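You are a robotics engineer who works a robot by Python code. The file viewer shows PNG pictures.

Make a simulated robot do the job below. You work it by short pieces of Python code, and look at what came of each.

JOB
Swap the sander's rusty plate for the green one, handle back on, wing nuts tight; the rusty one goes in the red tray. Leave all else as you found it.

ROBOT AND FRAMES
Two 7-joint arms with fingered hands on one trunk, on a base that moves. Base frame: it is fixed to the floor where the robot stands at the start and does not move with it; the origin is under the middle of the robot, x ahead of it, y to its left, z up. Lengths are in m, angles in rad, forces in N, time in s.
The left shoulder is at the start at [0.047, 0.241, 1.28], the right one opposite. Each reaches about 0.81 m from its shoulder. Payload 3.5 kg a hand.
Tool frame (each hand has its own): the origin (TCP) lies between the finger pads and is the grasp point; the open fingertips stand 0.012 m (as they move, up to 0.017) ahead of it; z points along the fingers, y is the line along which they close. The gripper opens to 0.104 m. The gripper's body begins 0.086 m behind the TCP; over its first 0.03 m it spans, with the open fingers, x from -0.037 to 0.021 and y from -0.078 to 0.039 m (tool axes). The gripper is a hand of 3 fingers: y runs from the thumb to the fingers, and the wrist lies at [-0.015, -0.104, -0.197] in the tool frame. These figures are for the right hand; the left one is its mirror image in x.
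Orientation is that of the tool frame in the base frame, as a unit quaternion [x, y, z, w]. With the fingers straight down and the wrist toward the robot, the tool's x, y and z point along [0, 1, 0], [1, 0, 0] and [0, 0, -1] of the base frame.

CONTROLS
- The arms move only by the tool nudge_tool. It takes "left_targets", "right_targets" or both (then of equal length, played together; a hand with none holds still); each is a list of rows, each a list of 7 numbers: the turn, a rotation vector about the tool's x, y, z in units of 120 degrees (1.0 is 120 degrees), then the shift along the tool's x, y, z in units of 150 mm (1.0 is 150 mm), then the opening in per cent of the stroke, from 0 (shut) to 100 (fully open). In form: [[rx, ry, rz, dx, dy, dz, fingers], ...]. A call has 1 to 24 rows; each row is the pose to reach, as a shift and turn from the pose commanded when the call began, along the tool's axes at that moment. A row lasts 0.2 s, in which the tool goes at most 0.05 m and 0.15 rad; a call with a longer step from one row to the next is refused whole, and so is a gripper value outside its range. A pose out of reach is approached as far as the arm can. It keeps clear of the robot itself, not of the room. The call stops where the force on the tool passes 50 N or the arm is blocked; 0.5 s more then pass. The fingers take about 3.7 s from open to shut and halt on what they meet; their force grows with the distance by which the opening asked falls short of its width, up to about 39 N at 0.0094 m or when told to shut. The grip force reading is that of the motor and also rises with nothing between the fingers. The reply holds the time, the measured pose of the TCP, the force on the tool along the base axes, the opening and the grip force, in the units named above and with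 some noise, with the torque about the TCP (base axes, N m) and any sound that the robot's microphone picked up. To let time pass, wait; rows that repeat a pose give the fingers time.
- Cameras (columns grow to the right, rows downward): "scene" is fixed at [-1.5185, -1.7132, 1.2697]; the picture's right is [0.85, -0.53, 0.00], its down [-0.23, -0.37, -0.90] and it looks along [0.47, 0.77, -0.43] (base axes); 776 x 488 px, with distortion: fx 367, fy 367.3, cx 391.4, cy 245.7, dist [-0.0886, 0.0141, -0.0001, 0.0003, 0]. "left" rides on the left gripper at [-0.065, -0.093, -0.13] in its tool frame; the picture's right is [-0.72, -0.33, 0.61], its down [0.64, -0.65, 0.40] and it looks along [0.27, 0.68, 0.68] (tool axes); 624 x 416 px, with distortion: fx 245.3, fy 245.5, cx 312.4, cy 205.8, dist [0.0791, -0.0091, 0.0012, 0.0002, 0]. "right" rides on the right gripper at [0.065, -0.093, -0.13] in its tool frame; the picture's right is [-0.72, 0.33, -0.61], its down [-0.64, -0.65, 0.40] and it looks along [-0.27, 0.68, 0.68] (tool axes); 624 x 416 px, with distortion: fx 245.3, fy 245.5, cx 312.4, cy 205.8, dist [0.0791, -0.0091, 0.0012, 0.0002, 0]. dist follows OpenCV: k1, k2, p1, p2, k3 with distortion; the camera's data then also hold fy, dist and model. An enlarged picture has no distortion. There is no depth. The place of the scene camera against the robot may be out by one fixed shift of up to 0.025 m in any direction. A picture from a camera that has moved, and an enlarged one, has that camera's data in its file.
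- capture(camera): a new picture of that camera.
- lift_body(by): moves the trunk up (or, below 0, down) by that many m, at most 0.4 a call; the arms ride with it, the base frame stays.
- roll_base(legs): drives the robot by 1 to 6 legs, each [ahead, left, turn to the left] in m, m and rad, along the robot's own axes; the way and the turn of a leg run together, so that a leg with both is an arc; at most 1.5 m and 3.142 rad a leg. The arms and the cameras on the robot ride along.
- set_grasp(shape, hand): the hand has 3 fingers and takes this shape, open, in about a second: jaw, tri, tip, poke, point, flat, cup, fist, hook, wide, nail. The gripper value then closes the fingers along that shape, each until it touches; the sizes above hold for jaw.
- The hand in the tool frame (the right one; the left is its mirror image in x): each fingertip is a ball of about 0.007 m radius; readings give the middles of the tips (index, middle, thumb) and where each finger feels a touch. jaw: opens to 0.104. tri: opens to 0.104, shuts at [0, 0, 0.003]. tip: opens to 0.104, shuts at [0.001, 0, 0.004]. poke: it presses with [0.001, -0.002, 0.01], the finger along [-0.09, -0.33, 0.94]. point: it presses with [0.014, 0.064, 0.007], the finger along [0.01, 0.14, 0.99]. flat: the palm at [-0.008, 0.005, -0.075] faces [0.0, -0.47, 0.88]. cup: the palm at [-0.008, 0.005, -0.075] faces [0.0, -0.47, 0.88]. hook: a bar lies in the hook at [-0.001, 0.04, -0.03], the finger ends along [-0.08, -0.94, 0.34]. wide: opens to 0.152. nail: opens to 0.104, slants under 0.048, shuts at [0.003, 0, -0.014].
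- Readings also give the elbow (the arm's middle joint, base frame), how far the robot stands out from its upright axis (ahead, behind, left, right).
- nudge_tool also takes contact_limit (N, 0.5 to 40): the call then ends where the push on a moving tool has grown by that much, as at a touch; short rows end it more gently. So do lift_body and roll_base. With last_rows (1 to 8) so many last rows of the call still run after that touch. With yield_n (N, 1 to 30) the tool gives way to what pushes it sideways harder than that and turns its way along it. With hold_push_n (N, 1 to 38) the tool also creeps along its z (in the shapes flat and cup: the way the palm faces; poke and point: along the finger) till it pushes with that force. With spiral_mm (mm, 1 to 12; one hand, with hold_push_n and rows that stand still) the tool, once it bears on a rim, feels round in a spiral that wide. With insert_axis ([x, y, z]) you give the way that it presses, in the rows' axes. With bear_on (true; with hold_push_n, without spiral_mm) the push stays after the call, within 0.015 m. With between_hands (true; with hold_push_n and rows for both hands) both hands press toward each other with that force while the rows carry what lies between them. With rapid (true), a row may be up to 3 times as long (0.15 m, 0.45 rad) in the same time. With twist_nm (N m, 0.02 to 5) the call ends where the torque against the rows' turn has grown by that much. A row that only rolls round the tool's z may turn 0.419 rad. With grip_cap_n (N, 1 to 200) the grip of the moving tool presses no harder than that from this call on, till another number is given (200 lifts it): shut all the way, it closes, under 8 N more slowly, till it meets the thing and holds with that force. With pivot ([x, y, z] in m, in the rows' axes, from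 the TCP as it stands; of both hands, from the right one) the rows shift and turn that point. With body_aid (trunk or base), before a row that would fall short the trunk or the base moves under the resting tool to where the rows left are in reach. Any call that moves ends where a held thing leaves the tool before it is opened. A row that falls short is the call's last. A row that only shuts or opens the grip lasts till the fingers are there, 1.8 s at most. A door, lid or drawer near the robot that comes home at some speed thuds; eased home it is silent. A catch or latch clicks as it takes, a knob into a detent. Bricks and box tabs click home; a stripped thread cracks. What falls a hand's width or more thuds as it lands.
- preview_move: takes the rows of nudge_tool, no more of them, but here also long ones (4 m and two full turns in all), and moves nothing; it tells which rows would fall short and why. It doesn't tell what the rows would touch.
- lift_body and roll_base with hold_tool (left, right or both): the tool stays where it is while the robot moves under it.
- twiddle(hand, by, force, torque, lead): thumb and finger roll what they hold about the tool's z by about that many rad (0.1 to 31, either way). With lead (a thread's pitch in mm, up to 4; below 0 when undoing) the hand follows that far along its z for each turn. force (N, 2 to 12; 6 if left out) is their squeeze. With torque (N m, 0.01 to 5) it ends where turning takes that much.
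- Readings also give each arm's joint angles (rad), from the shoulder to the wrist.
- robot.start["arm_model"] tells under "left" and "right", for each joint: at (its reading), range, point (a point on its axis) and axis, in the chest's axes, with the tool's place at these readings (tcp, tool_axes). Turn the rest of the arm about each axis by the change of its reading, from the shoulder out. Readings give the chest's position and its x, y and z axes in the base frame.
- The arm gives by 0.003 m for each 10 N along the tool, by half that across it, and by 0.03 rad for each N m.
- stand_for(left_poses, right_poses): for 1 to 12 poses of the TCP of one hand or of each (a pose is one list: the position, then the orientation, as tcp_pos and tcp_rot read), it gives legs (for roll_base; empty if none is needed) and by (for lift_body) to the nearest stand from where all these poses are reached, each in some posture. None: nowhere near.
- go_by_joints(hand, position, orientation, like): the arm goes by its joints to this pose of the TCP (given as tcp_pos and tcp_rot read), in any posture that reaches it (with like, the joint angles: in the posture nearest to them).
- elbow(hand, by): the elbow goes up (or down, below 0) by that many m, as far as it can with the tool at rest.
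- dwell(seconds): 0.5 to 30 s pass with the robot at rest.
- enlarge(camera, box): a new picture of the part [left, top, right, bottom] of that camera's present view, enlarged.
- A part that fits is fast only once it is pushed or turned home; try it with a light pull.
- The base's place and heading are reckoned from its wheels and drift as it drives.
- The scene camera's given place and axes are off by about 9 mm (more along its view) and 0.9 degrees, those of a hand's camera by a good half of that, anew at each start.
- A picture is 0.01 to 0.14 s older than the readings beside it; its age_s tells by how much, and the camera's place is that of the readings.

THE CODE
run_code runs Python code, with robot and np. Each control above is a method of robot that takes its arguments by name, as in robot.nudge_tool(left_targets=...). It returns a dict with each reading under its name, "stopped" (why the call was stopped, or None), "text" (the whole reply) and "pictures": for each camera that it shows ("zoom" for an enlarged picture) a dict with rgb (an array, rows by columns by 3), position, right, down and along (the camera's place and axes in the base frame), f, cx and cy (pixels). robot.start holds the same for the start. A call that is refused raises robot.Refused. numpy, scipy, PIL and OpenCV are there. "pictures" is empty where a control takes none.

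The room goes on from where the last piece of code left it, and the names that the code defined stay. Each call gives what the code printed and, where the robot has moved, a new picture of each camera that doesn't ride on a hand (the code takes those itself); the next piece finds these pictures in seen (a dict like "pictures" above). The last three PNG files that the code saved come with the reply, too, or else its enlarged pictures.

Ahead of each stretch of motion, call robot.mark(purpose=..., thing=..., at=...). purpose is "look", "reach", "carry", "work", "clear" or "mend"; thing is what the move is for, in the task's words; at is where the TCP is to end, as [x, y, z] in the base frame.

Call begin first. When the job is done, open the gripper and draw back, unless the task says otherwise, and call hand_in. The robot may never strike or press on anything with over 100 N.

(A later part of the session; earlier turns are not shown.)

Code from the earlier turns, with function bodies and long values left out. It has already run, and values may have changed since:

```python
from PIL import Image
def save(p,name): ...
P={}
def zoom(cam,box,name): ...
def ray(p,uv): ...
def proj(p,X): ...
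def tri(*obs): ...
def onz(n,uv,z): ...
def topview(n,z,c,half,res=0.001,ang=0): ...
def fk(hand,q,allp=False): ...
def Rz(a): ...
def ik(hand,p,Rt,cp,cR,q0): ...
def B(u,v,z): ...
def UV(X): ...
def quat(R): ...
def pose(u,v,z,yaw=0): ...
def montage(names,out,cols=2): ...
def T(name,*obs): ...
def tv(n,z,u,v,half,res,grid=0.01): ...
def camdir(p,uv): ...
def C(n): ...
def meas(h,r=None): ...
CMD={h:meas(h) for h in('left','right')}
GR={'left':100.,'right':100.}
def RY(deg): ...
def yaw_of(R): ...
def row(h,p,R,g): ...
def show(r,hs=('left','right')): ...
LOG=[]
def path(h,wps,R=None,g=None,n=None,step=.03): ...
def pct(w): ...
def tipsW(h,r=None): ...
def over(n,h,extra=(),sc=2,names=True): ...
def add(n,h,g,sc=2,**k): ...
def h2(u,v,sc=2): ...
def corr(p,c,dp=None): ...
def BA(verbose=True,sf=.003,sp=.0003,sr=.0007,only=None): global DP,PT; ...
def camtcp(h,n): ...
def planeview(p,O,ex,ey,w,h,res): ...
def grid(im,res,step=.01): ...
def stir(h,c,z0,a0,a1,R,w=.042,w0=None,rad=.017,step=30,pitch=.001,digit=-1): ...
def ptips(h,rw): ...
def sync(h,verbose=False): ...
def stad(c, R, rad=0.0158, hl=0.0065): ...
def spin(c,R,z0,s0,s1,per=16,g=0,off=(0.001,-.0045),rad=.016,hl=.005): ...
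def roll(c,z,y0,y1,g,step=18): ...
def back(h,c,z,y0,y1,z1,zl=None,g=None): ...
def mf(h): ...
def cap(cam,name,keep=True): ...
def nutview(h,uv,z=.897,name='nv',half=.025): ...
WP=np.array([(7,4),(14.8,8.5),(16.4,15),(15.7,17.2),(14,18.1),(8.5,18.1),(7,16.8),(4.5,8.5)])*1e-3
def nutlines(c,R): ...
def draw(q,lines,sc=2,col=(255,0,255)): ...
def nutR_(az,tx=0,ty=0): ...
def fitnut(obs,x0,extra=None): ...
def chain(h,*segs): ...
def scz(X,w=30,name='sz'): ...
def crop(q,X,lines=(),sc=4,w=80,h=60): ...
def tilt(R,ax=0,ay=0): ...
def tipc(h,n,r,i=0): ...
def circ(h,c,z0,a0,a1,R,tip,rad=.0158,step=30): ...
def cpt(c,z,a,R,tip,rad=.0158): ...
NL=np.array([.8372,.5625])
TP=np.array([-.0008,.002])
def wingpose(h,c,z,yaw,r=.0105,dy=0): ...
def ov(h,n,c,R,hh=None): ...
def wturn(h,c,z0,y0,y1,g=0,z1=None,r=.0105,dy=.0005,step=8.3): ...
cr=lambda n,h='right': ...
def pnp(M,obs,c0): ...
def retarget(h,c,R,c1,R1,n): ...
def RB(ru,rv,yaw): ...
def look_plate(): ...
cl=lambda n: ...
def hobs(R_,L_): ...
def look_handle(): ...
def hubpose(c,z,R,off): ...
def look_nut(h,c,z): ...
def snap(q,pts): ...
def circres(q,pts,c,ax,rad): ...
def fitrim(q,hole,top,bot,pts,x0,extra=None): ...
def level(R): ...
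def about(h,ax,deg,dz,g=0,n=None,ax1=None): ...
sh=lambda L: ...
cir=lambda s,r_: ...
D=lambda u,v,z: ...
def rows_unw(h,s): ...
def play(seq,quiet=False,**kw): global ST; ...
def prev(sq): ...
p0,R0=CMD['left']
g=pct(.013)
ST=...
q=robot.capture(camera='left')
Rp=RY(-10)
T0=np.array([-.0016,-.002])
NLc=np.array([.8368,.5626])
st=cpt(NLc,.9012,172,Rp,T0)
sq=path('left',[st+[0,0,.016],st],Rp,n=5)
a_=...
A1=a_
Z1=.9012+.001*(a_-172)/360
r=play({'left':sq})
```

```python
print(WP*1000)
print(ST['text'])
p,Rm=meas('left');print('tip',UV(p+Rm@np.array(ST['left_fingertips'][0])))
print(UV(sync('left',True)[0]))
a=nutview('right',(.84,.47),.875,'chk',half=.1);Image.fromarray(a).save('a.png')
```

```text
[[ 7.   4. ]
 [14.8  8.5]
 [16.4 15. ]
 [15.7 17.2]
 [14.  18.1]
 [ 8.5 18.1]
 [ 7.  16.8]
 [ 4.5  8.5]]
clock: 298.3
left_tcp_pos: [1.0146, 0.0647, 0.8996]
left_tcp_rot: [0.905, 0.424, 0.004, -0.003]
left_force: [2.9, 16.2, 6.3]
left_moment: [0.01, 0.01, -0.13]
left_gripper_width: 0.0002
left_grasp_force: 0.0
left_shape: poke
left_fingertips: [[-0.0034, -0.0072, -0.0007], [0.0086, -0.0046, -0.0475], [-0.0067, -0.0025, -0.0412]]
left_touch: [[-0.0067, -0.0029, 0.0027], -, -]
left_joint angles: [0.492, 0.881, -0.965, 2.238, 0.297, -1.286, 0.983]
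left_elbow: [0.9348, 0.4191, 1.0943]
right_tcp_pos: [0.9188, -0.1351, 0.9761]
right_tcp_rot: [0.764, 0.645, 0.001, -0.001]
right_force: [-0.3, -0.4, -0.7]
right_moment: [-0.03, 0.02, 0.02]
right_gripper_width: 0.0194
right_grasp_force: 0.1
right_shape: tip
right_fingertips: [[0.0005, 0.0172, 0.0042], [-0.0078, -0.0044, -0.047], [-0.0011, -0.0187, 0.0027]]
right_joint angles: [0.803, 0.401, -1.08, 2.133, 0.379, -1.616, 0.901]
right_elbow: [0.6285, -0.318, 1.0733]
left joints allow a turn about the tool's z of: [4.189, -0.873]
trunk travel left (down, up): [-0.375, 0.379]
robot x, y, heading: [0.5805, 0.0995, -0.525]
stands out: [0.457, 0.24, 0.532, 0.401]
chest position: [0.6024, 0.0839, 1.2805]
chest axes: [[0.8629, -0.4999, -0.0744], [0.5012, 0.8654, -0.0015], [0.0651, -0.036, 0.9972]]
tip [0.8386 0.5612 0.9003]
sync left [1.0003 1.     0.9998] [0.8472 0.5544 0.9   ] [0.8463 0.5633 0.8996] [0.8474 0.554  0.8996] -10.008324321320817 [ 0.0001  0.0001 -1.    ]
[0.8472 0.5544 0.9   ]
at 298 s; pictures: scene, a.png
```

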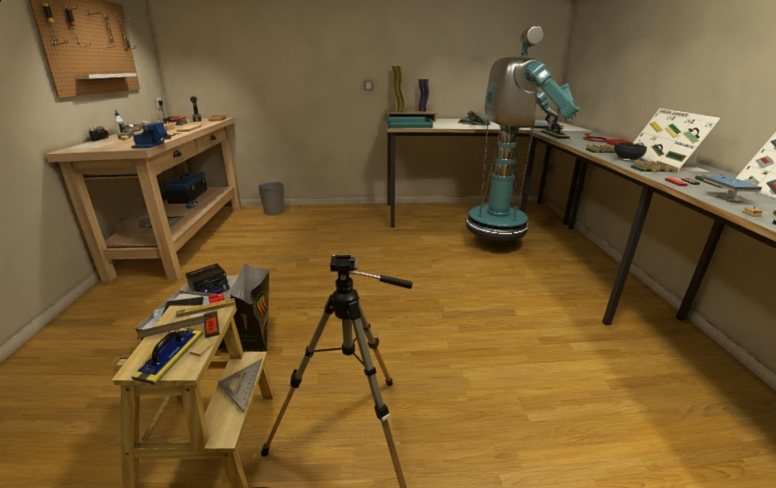

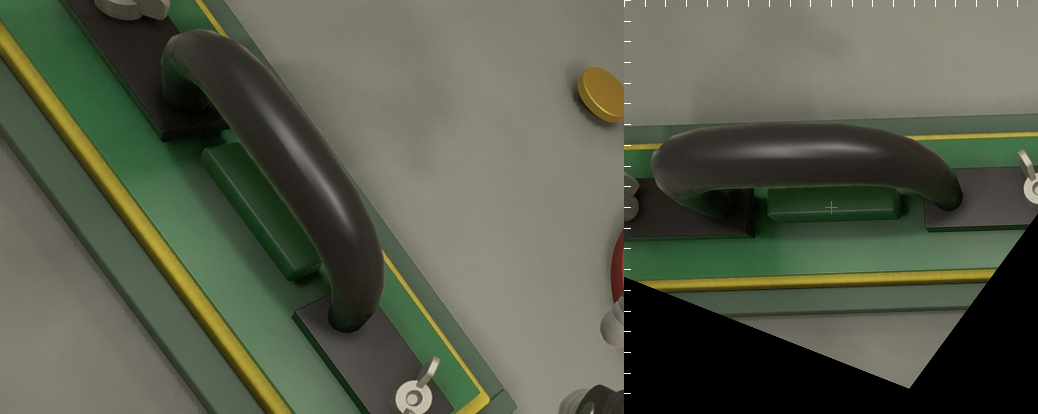

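```python
def tipm(a): return np.array([-.0018,-.0035*np.cos(np.radians(a-45))+.0005])
Tc=np.array([-.0024,-.0065])
st=cpt(NLc,.8985,10,Rp,Tc)
robot.mark(purpose='mend',thing='left wing nut',at=st.tolist())
sq=[(B(.8475,.560,.901),Rp,100),(B(.849,.565,.902),Rp,100),(B(.854,.5675,.9015),Rp,100),(cpt(NLc,.900,17,Rp,Tc),Rp,100),(st,Rp,100)]
print([UV(s[0]) for s in sq])
r=play({'left':sq},grip_cap_n=25)
p,Rm=meas('left');print('tip',UV(p+Rm@np.array(ST['left_fingertips'][0])))
look_nut('left',NL,.8923)
```

```text
[array([0.8475, 0.56  , 0.901 ]), array([0.849, 0.565, 0.902]), array([0.854 , 0.5675, 0.9015]), array([0.8587, 0.5685, 0.9   ]), array([0.8592, 0.5666, 0.8985])]
t 299.6 stopped None
left uvz [0.858  0.5673 0.898 ] yaw -10.2 zax [ 0.  0. -1.] F [-0.2 -0.  -0.7] M [ 0.01 -0.    0.01] w 0.0002 g 0.0 [[-0.0017, 0.001, 0.0029], [0.0086, -0.0046, -0.0475], [-0.0067, -0.0025, -0.0412]]
   > left joints allow a turn about the tool's z of: [4.014, -1.396]
tip [0.8587 0.5655 0.8951]
cam tcp [0.8573 0.5676 0.8981] cmd [0.8592 0.5666 0.8985]
at 300 s; pictures: scene, m.png, m2.png
```

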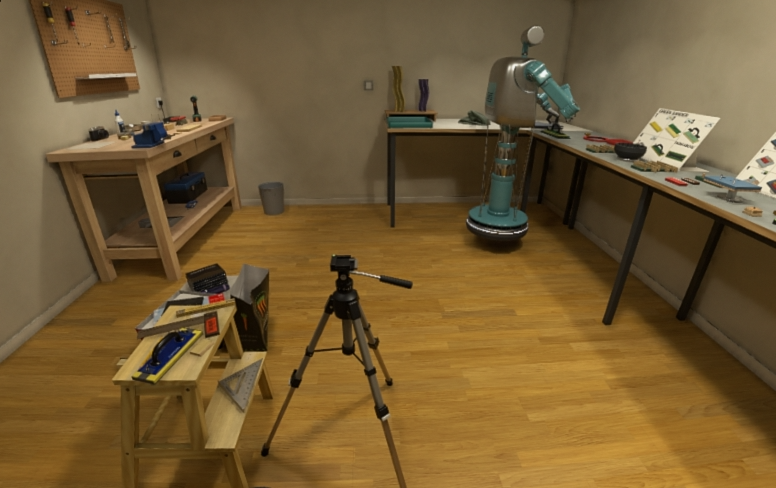

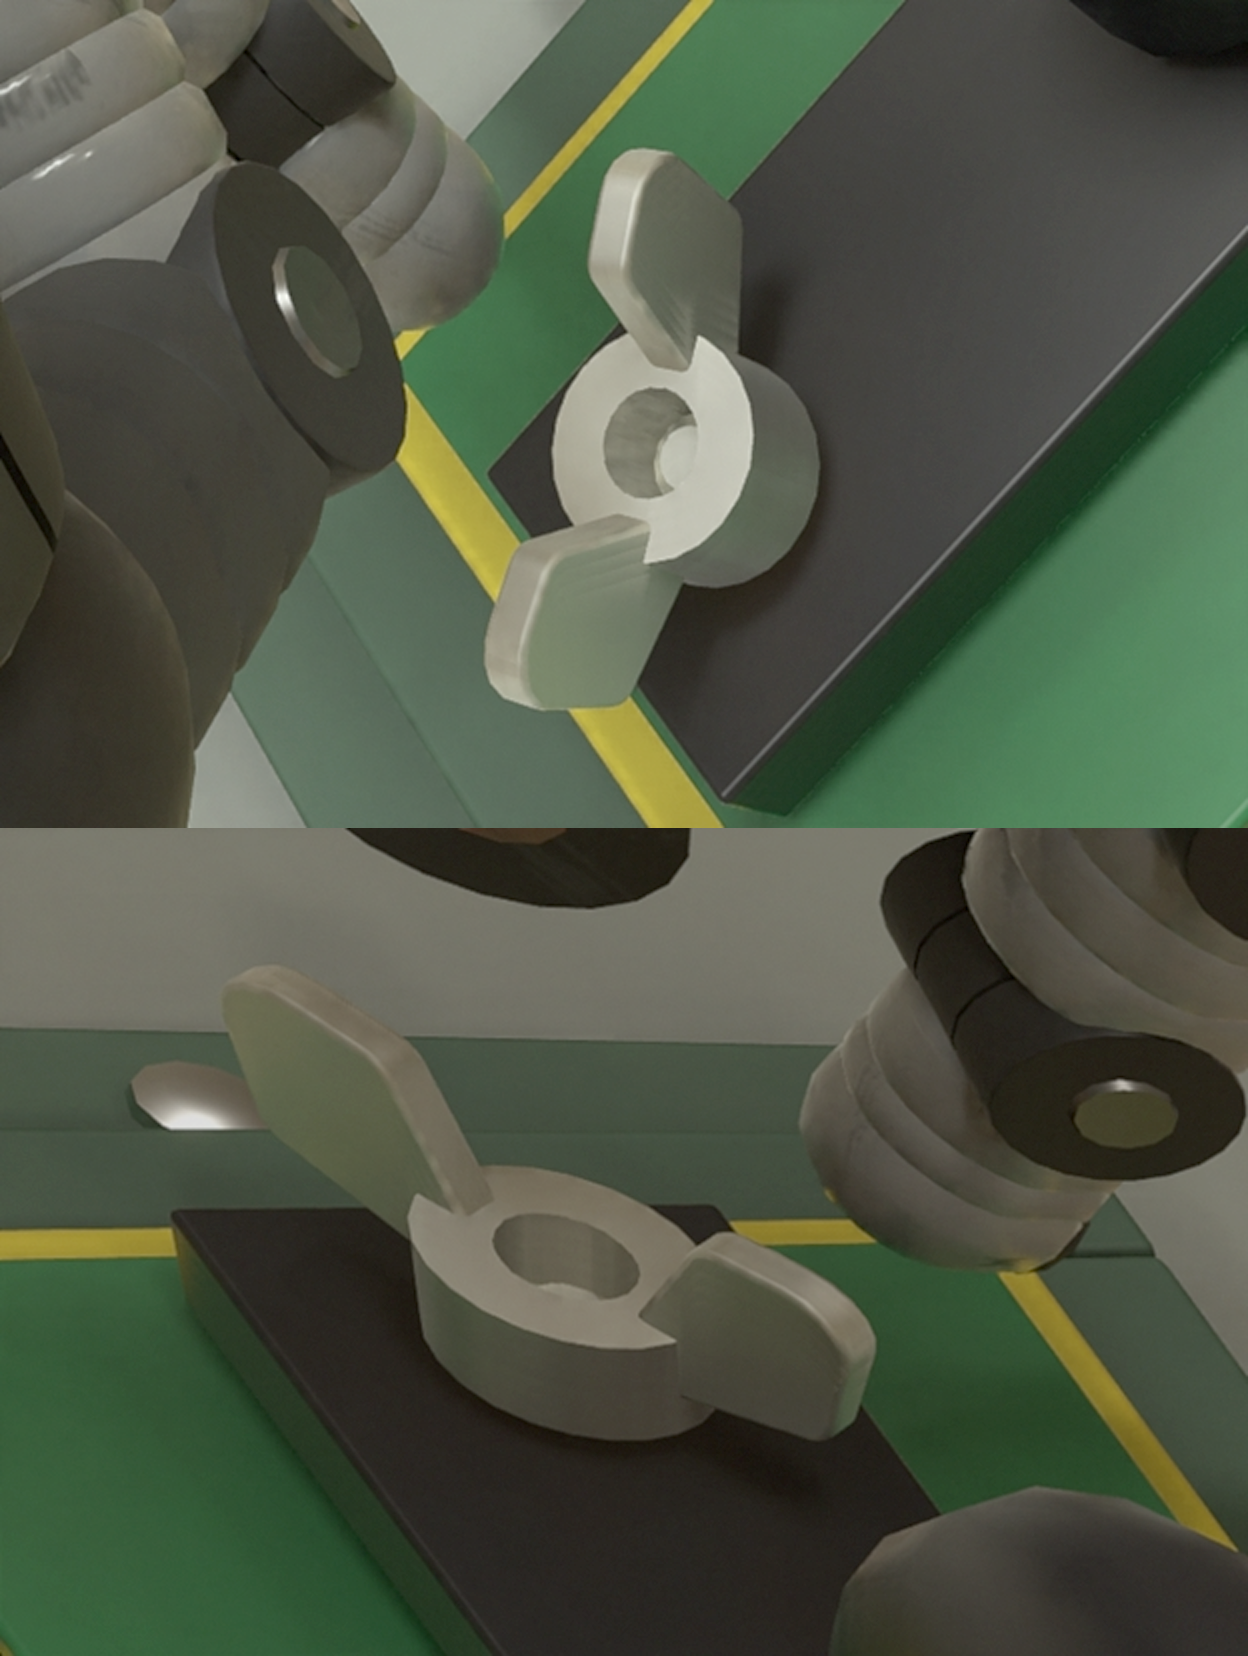

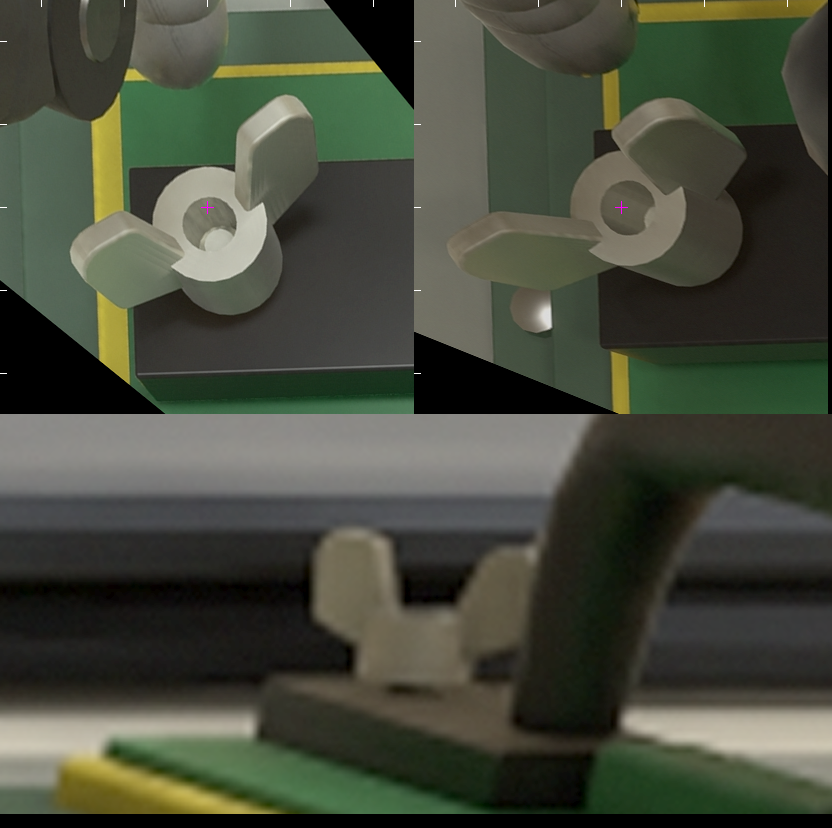

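```python
def tipm(a): return np.array([-.0016,-.002*np.cos(np.radians(a-60))+.0008])
zf=lambda a:.8985+.001*a/360
robot.mark(purpose='work',thing='left wing nut',at=cpt(NLc,zf(-820),-820,Rp,tipm(-820)).tolist())
sq=[(cpt(NLc,zf(0),0,Rp,np.array([-.0016,.001])),Rp,100)]+[(cpt(NLc,zf(a_),a_,Rp,tipm(a_)),Rp,100) for a_ in range(-30,-691,-30)]
r=play({'left':sq},contact_limit=11)
if r['stopped']: CMD['left']=sync('left',True)
p,Rm=meas('left');t_=UV(p+Rm@np.array(ST['left_fingertips'][0]));print('tip',t_,np.degrees(np.arctan2(t_[1]-NLc[1],t_[0]-NLc[0])),np.hypot(*(t_[:2]-NLc)))
look_nut('left',NL,.890)
```

```text
t 308.2 stopped None
left uvz [0.8522 0.5734 0.8971] yaw -10.2 zax [ 0.  0. -1.] F [0.4 0.5 0. ] M [ 0.04  0.01 -0.03] w 0.0002 g 0.0 [[-0.0009, 0.004, 0.0039], [0.0086, -0.0046, -0.0475], [-0.0067, -0.0025, -0.0412]]
   > left_touch: [[-0.008, 0.0032, 0.0024], -, -]
   > left joints allow a turn about the tool's z of: [4.014, -1.396]
tip [0.8559 0.5718 0.8932] 25.69363632980857 0.02124409942067938
cam tcp [0.851  0.5743 0.8974] cmd [0.8517 0.5719 0.8966]
at 308 s; pictures: scene, m.png, m2.png
```

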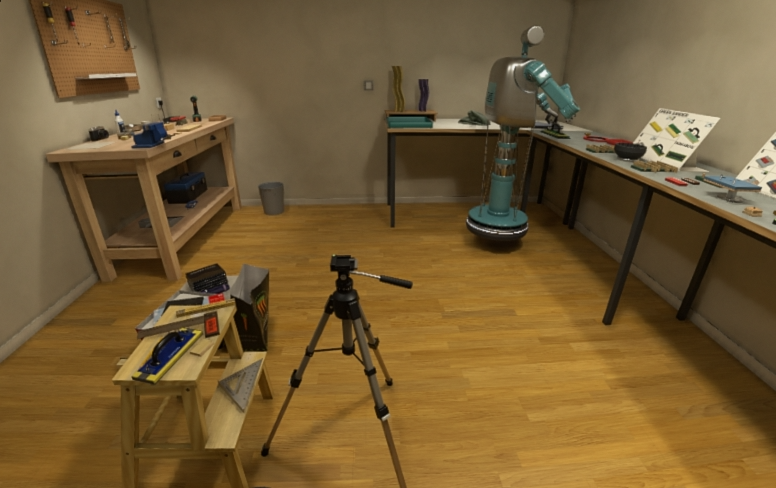

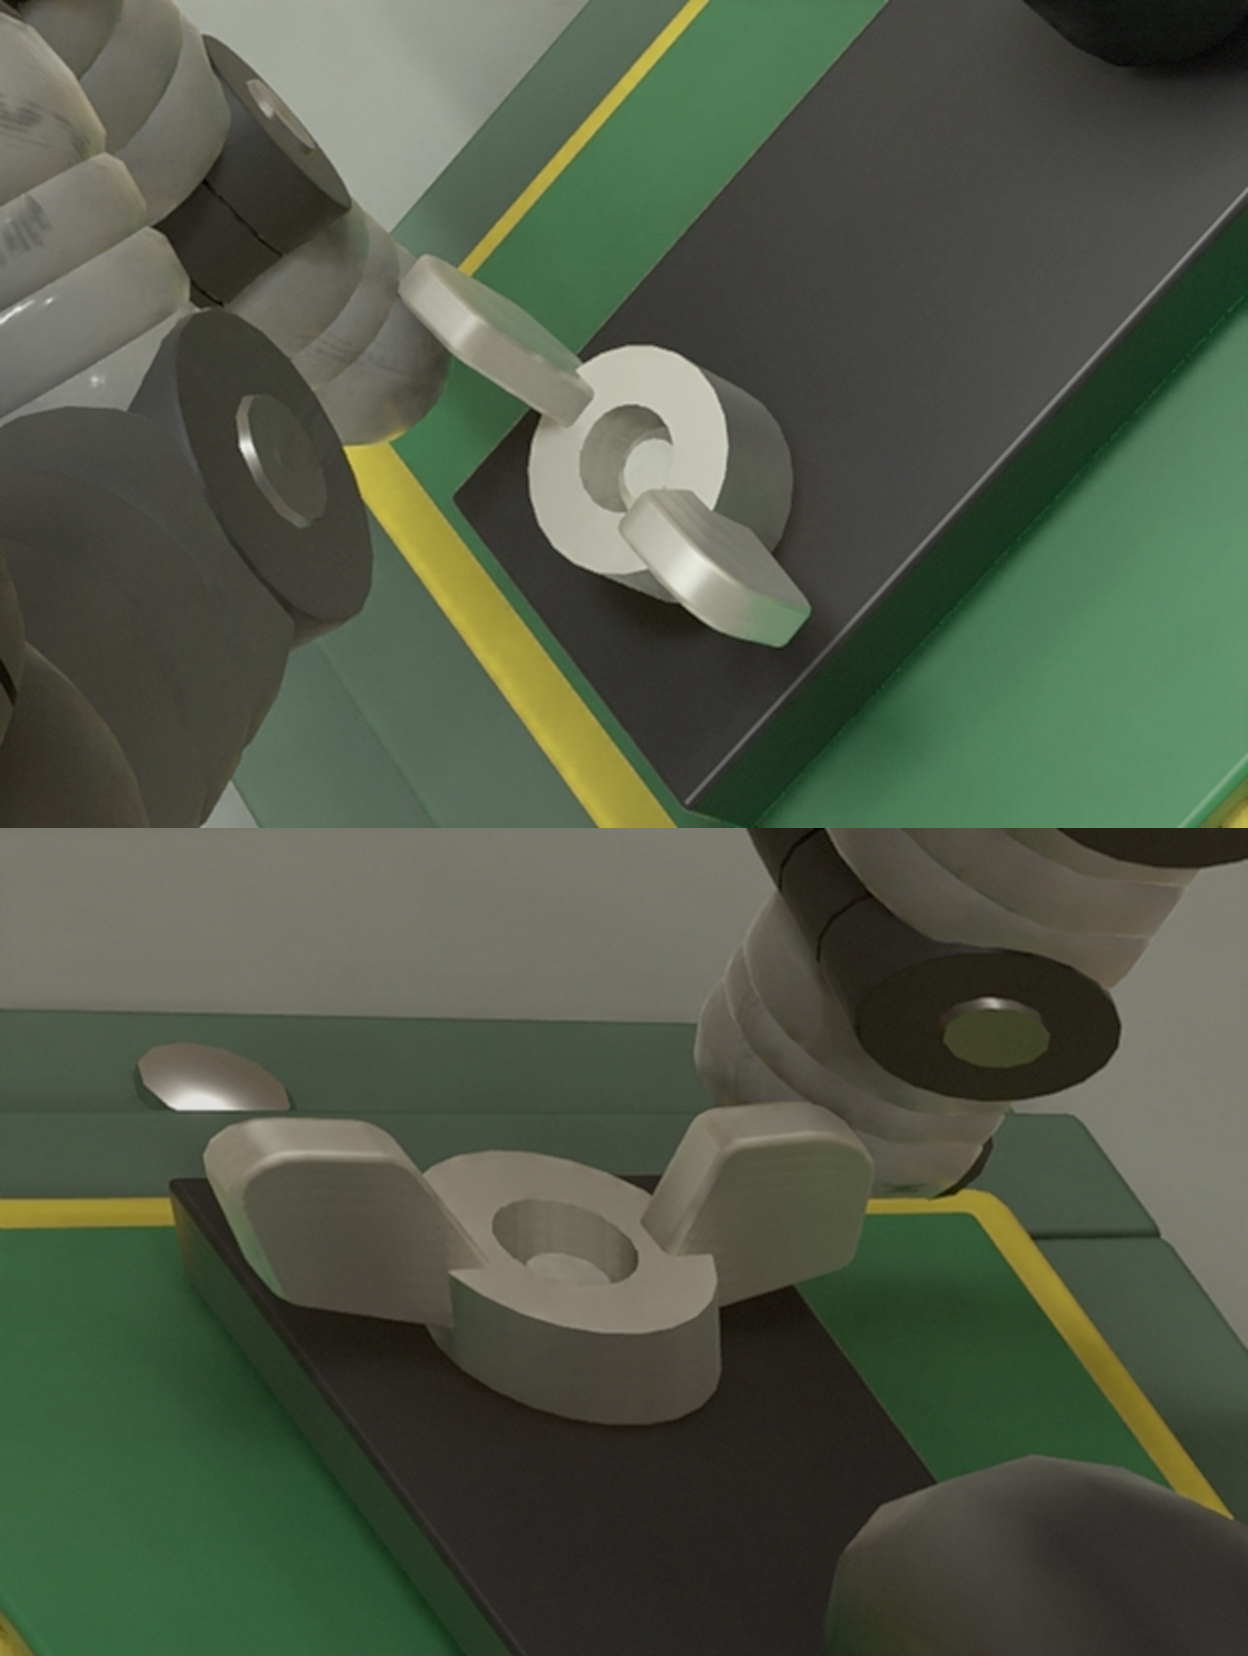

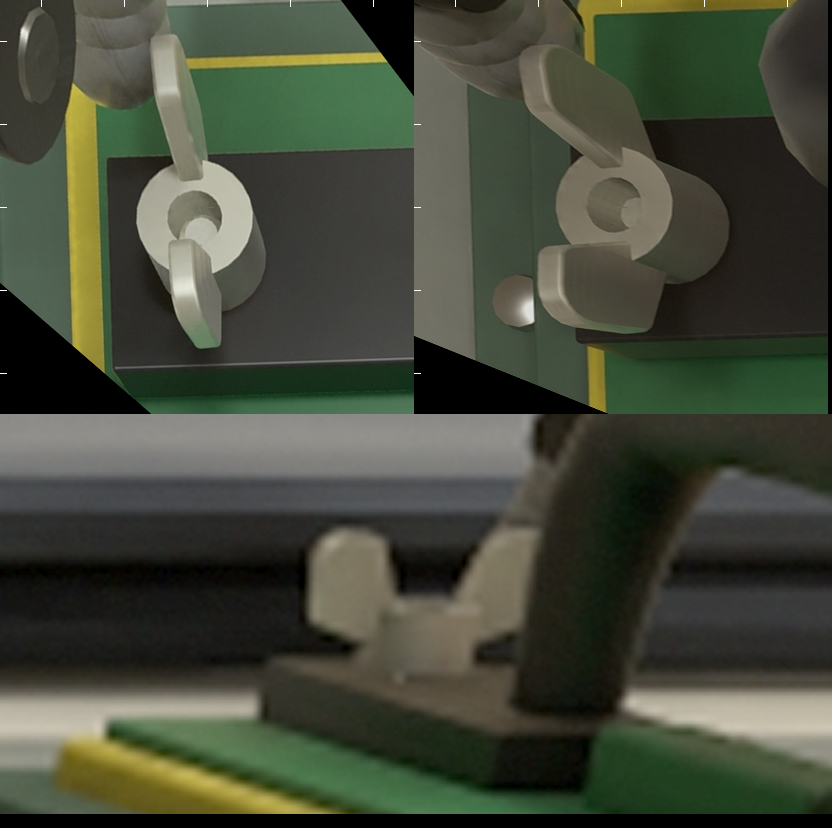

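```python
def depthview(L,z,name='m.png'):
    ims=[]
    for k,px in L:
        X=onz(P[k],px,z);c=UV(X);d=UV(P[k]['position'])-c;print(k,c,'px per mm depth (right,down)',np.round(-d[[1,0]]/d[2]/.0387,2))
        im=np.asarray(tv(k,z,c[0],c[1],.012,.024/620.01))[:620,:620]
        im=im.astype(float);lo,hi=np.percentile(im[230:390,230:390],[1,99]);ims.append(np.clip((im-lo*.7)/(hi-lo*.7)*255,0,255).astype(np.uint8))
    montage(ims,name,2)
depthview([('ownc',h2(626,458)),('othc',h2(565,1243-828))],.8905)
```

```text
ownc [0.8356 0.5639 0.8905] px per mm depth (right,down) [ 6.85 16.53]
othc [0.8372 0.5629 0.8905] px per mm depth (right,down) [23.69  9.2 ]
at 308 s; pictures: m.png
```

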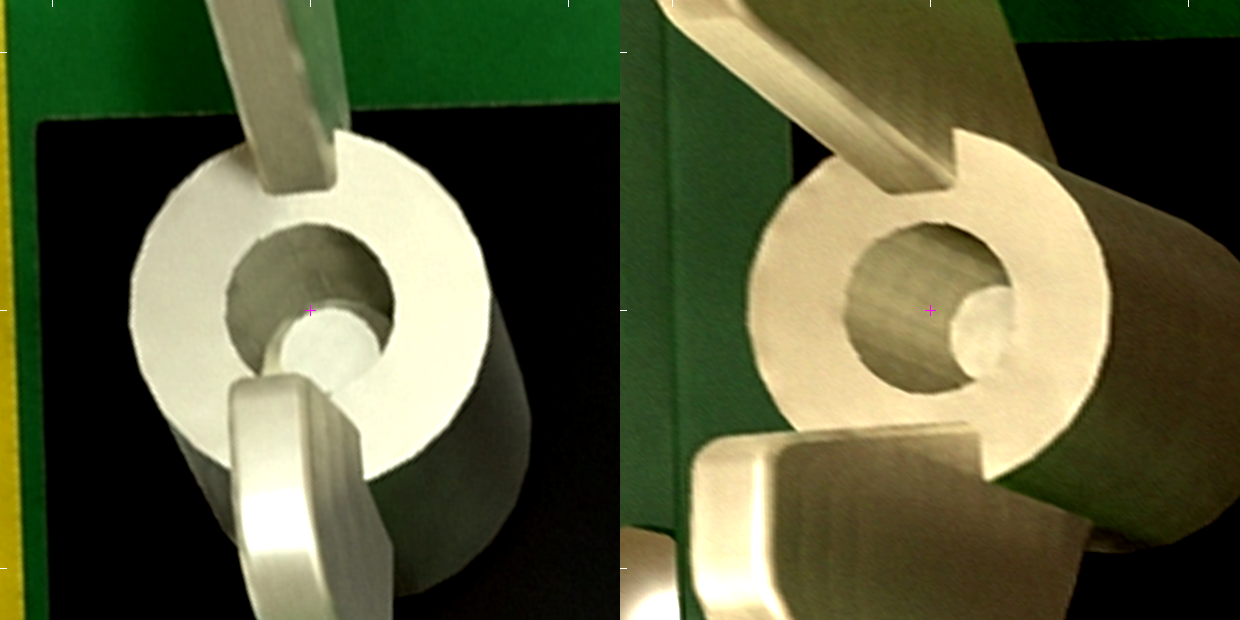

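```python
def tipm(a): return np.array([-.001,-.001*np.cos(np.radians(a-70))+.0025])
sq=[(cpt(NLc,.8966+.001*(a_-30)/360,a_,Rp,tipm(a_)+[0,.002*(a_>-20)],rad=.015),Rp,100) for a_ in range(20,-441,-20)]
r=play({'left':sq},contact_limit=9)
if r['stopped']: CMD['left']=sync('left',True)
p,Rm=meas('left');t_=UV(p+Rm@np.array(ST['left_fingertips'][0]));print('tip',t_,np.degrees(np.arctan2(t_[1]-NLc[1],t_[0]-NLc[0])),np.hypot(*(t_[:2]-NLc)))
look_nut('left',NL,.8894)
```

```text
t 312.7 stopped stopped in row 19 (left hand): the force on the tool changed by as much as was asked; the commanded pose now lies on the row's line, as far along as the tool got
left uvz [0.84   0.5789 0.8971] yaw -10.3 zax [-0.0038  0.0051 -1.    ] F [-10.3   2.4   4.2] M [-0.02  0.01 -0.03] w 0.0002 g 0.1 [[-0.0033, -0.0035, 0.0023], [0.0086, -0.0046, -0.0475], [-0.0067, -0.0025, -0.0412]]
   > left_touch: [[-0.0061, 0.0049, -0.0015], -, -]
   > left joints allow a turn about the tool's z of: [4.014, -1.396]
   > stopped in row 19 (left hand): the force on the tool changed by as much as was asked; the commanded pose now lies on the row's line, as far along as the tool got
sync left [1.0002 0.9999 0.9998] [0.8443 0.5784 0.896 ] [0.84   0.5789 0.8971] [0.84   0.5789 0.8971] -10.013440750949126 [ 0.0001  0.0001 -1.    ]
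tip [0.836  0.5762 0.8948] 93.48534968879042 0.013674245506671075
cam tcp [0.8379 0.5801 0.8965] cmd [0.8443 0.5784 0.896 ]
at 313 s; pictures: scene, m.png, m2.png
```

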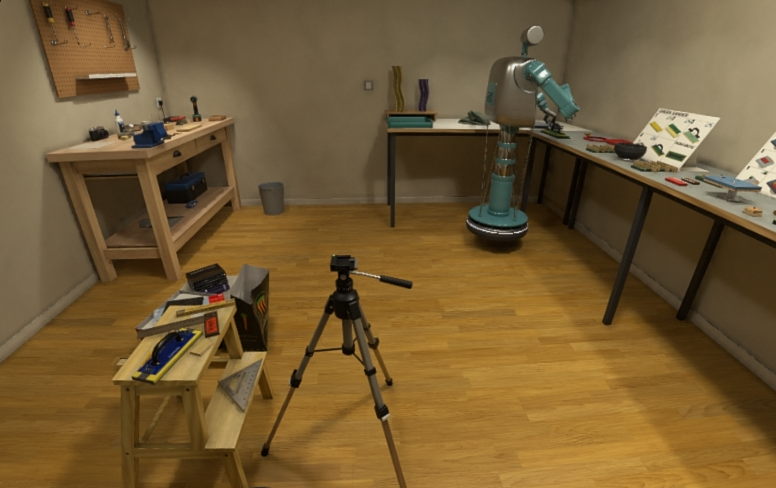

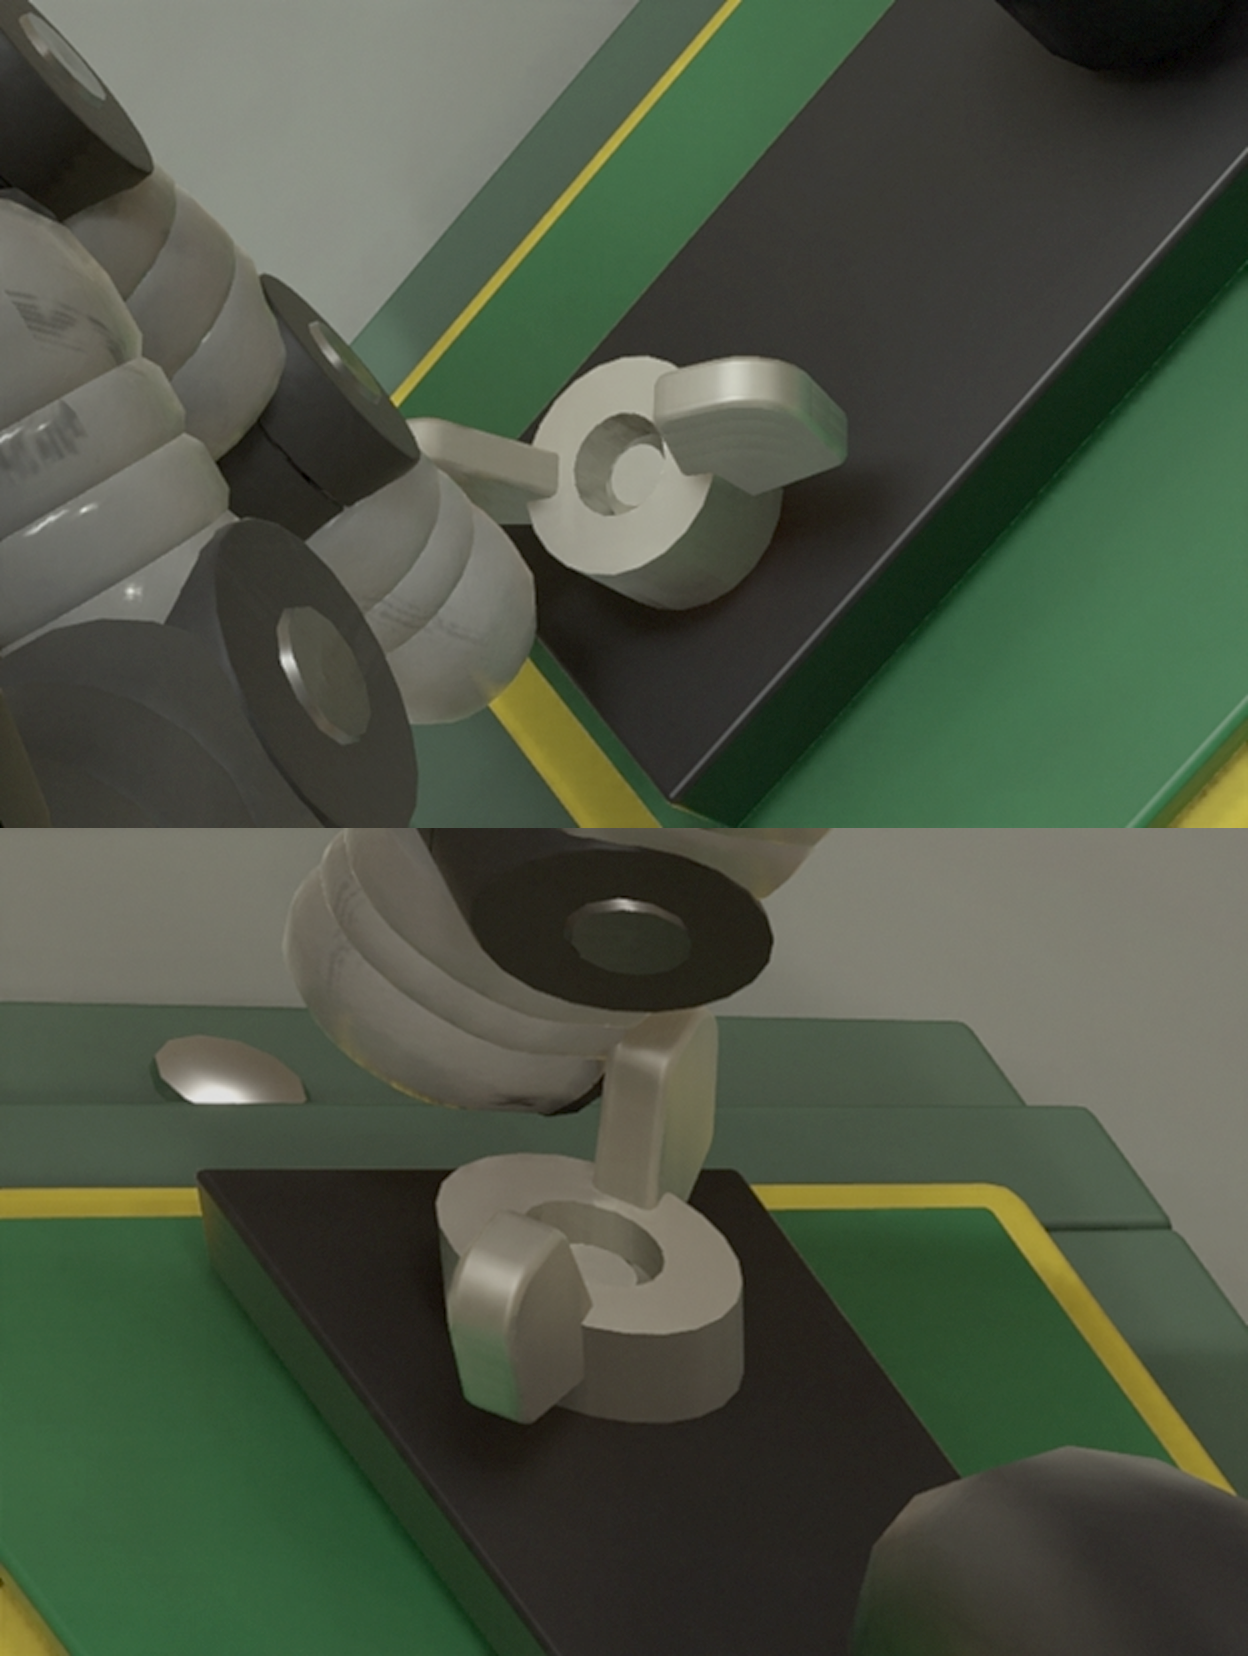

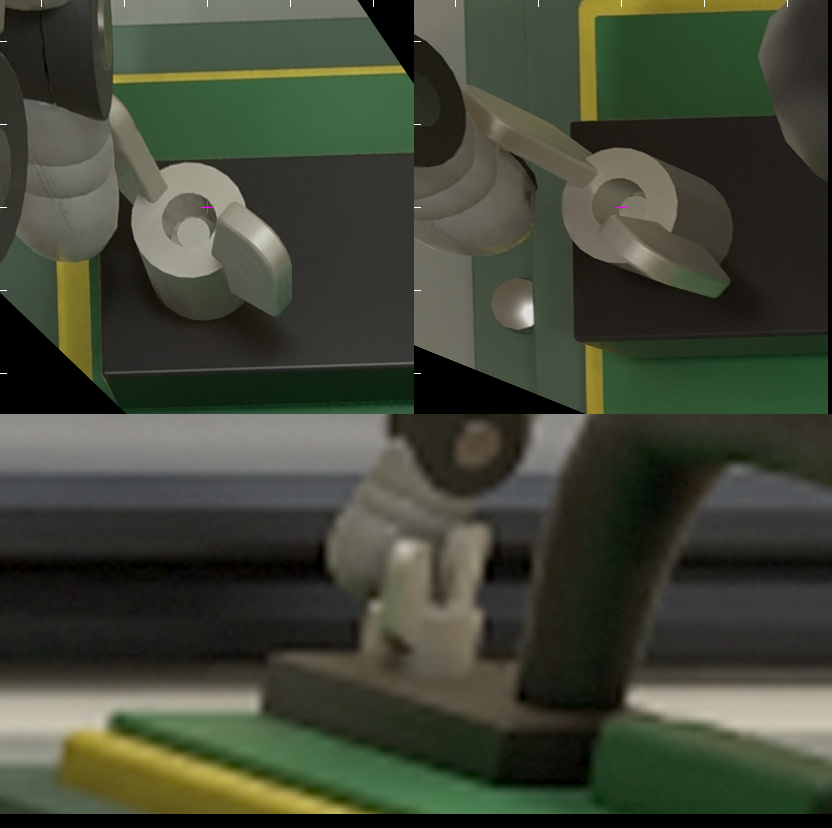

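```python
CTL=(.8370,.5628)
robot.mark(purpose='reach',thing='left wing nut',at=B(*CTL,.8955).tolist())
sq=[(B(.8395,.579,.8975),Rp,100),(B(.837,.579,.903),Rp,100),(B(.837,.577,.915),Rp,100),(B(.837,.572,.926),Rp,100),(B(.837,.569,.930),Rp,100)]
r=play({'left':sq})
assert not r['stopped']
r=robot.set_grasp(shape='tip',hand='left');ST=r;GR['left']=100
g=pct(.016)
Y=[-10.5,-11.5,-13,-15,-17,-19.5,-22.5,-26,-30,-35,-41,-48,-56,-64,-71,-77,-80]
sq=[(B(.837,.569+(CTL[1]-.569)*(i+1)/len(Y),.930-.009*((i+1)/len(Y))**2),RY(y),g) for i,y in enumerate(Y)]
r=play({'left':sq})
look_nut('left',CTL,.8894)
```

```text
t 314.3 stopped None
left uvz [0.8365 0.5699 0.9301] yaw -10.1 zax [-0.0005  0.0028 -1.    ] F [-0.4 -0.8  0.7] M [0.02 0.03 0.  ] w 0.0002 g 0.1 [[-0.0023, 0.002, 0.0044], [0.0086, -0.0046, -0.0475], [-0.0067, -0.0025, -0.0412]]
   > left joints allow a turn about the tool's z of: [4.189, -0.698]
t 319.2 stopped None
left uvz [0.8359 0.5628 0.9209] yaw -80.0 zax [-0.0024 -0.0051 -1.    ] F [0.1 0.2 0. ] M [0.02 0.03 0.04] w 0.0149 g 0.1 [[0.0001, 0.0141, 0.0046], [0.0086, -0.0046, -0.0475], [-0.0001, -0.0151, 0.0031]]
   > left joints allow a turn about the tool's z of: [2.967, -2.094]
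cam tcp [0.8348 0.5654 0.9206] cmd [0.837  0.5628 0.921 ]
at 319 s; pictures: scene, m.png, m2.png
```

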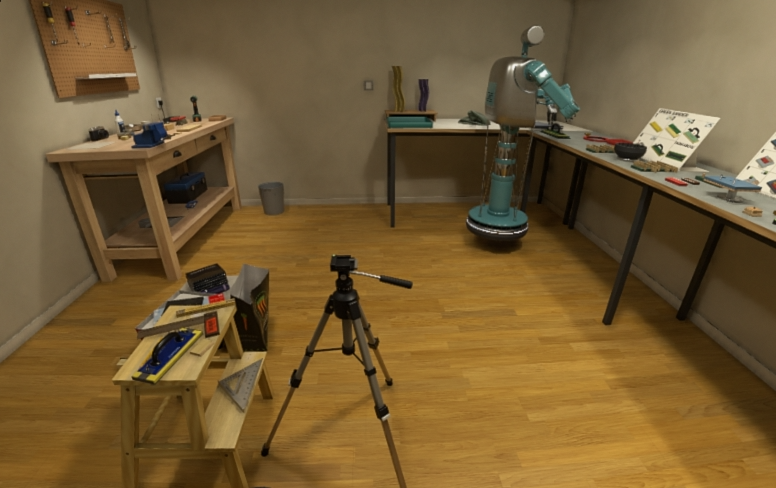

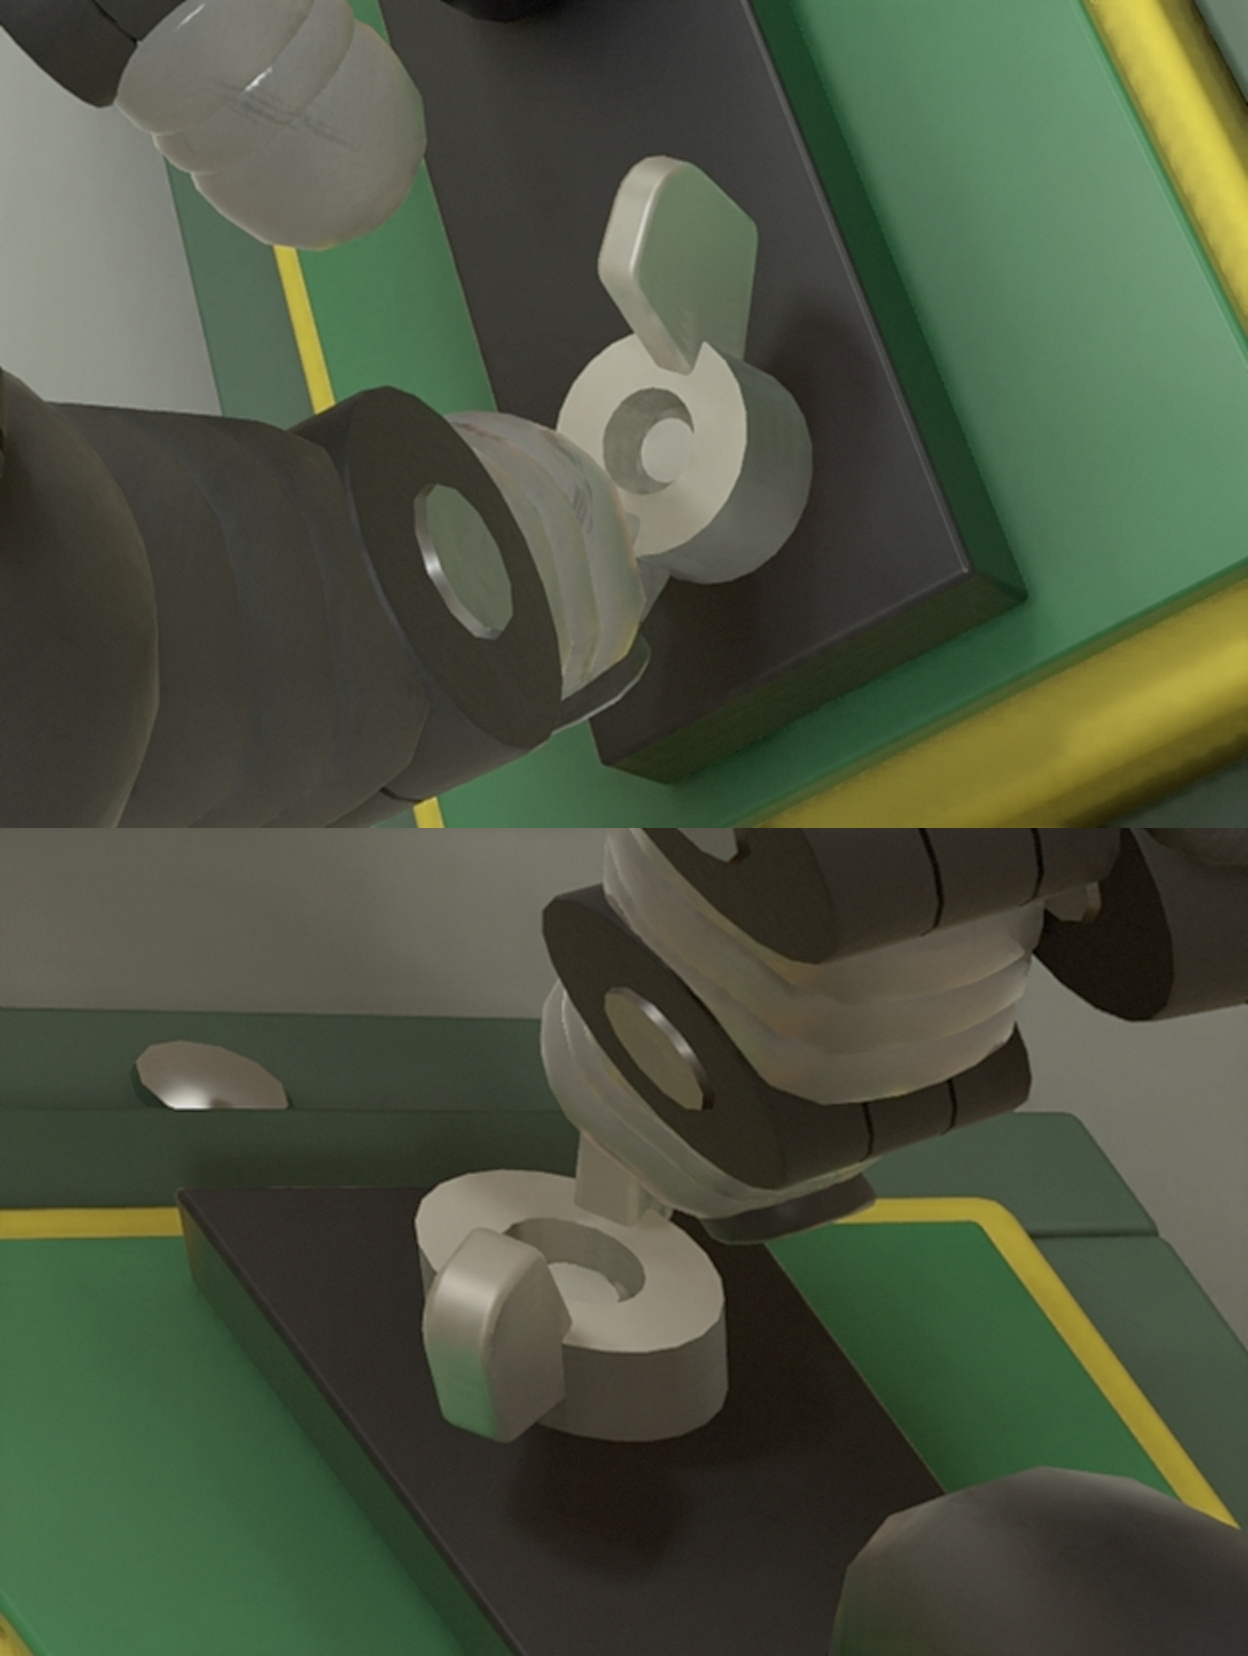

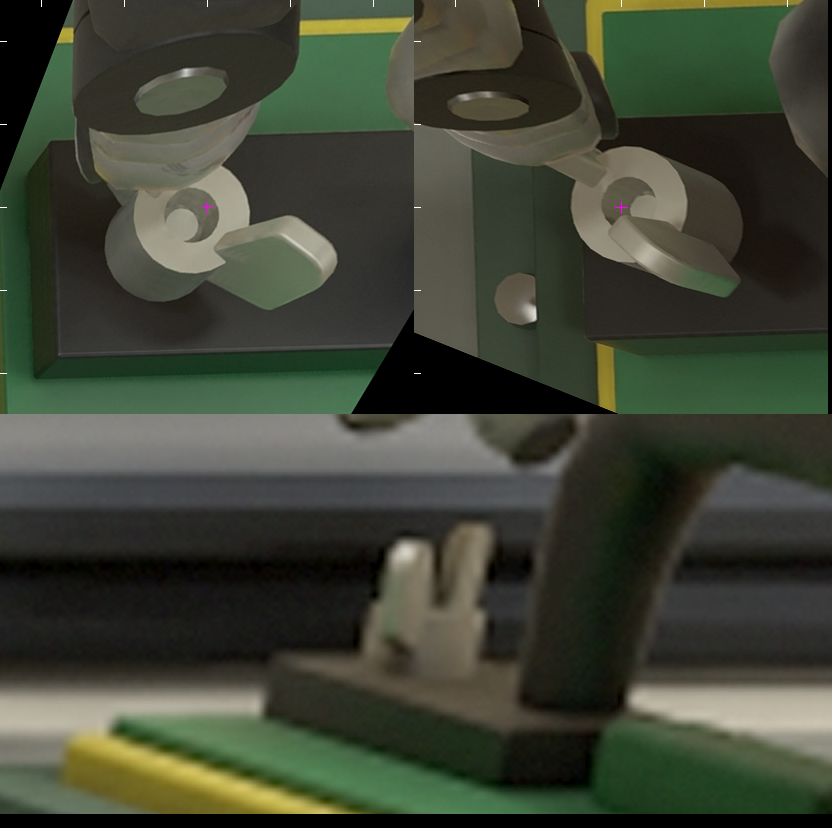

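```python
CTL=(.8374,.5624)
r=play({'left':path('left',[B(*CTL,.910),B(*CTL,.8955)],RY(-80),n=6)},contact_limit=4)
if r['stopped']: CMD['left']=sync('left',True)
else:
    robot.mark(purpose='work',thing='left wing nut',at=B(*CTL,.8955).tolist())
    sq=[(B(*CTL,.8955),RY(y),GR['left']) for y in [-84,-89,-93,-97,-100,-103,-106,-109,-112,-115,-118,-121,-124,-127,-130,-132]]
    r=play({'left':sq},twist_nm=.23)
    if r['stopped']: CMD['left']=sync('left',True)
look_nut('left',CTL,.8894)
```

```text
t 320.8 stopped None
left uvz [0.837  0.5617 0.8951] yaw -79.9 zax [-0.0012 -0.0026 -1.    ] F [-0.1 -0.6  0. ] M [-0.02  0.03 -0.02] w 0.0149 g 0.1 [[0.0001, 0.0141, 0.0046], [0.0086, -0.0046, -0.0475], [-0.0001, -0.0151, 0.0031]]
   > left joints allow a turn about the tool's z of: [2.967, -2.443]
t 326.0 stopped None
left uvz [0.8376 0.5603 0.8954] yaw -131.8 zax [-0.0004 -0.004  -1.    ] F [ 2.4 -1.7  2.2] M [-0.03  0.05  0.17] w 0.0144 g 0.3 [[0.0001, 0.0141, 0.0046], [0.0096, -0.0026, -0.0491], [-0.0047, -0.0133, 0.0021]]
   > left_touch: [[-0.0038, 0.0129, 0.0037], -, [0.0009, -0.0107, 0.0027]]
   > left joints allow a turn about the tool's z of: [2.094, -3.491]
cam tcp [0.8369 0.5622 0.8947] cmd [0.8374 0.5624 0.8955]
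at 326 s; pictures: scene, m.png, m2.png
```

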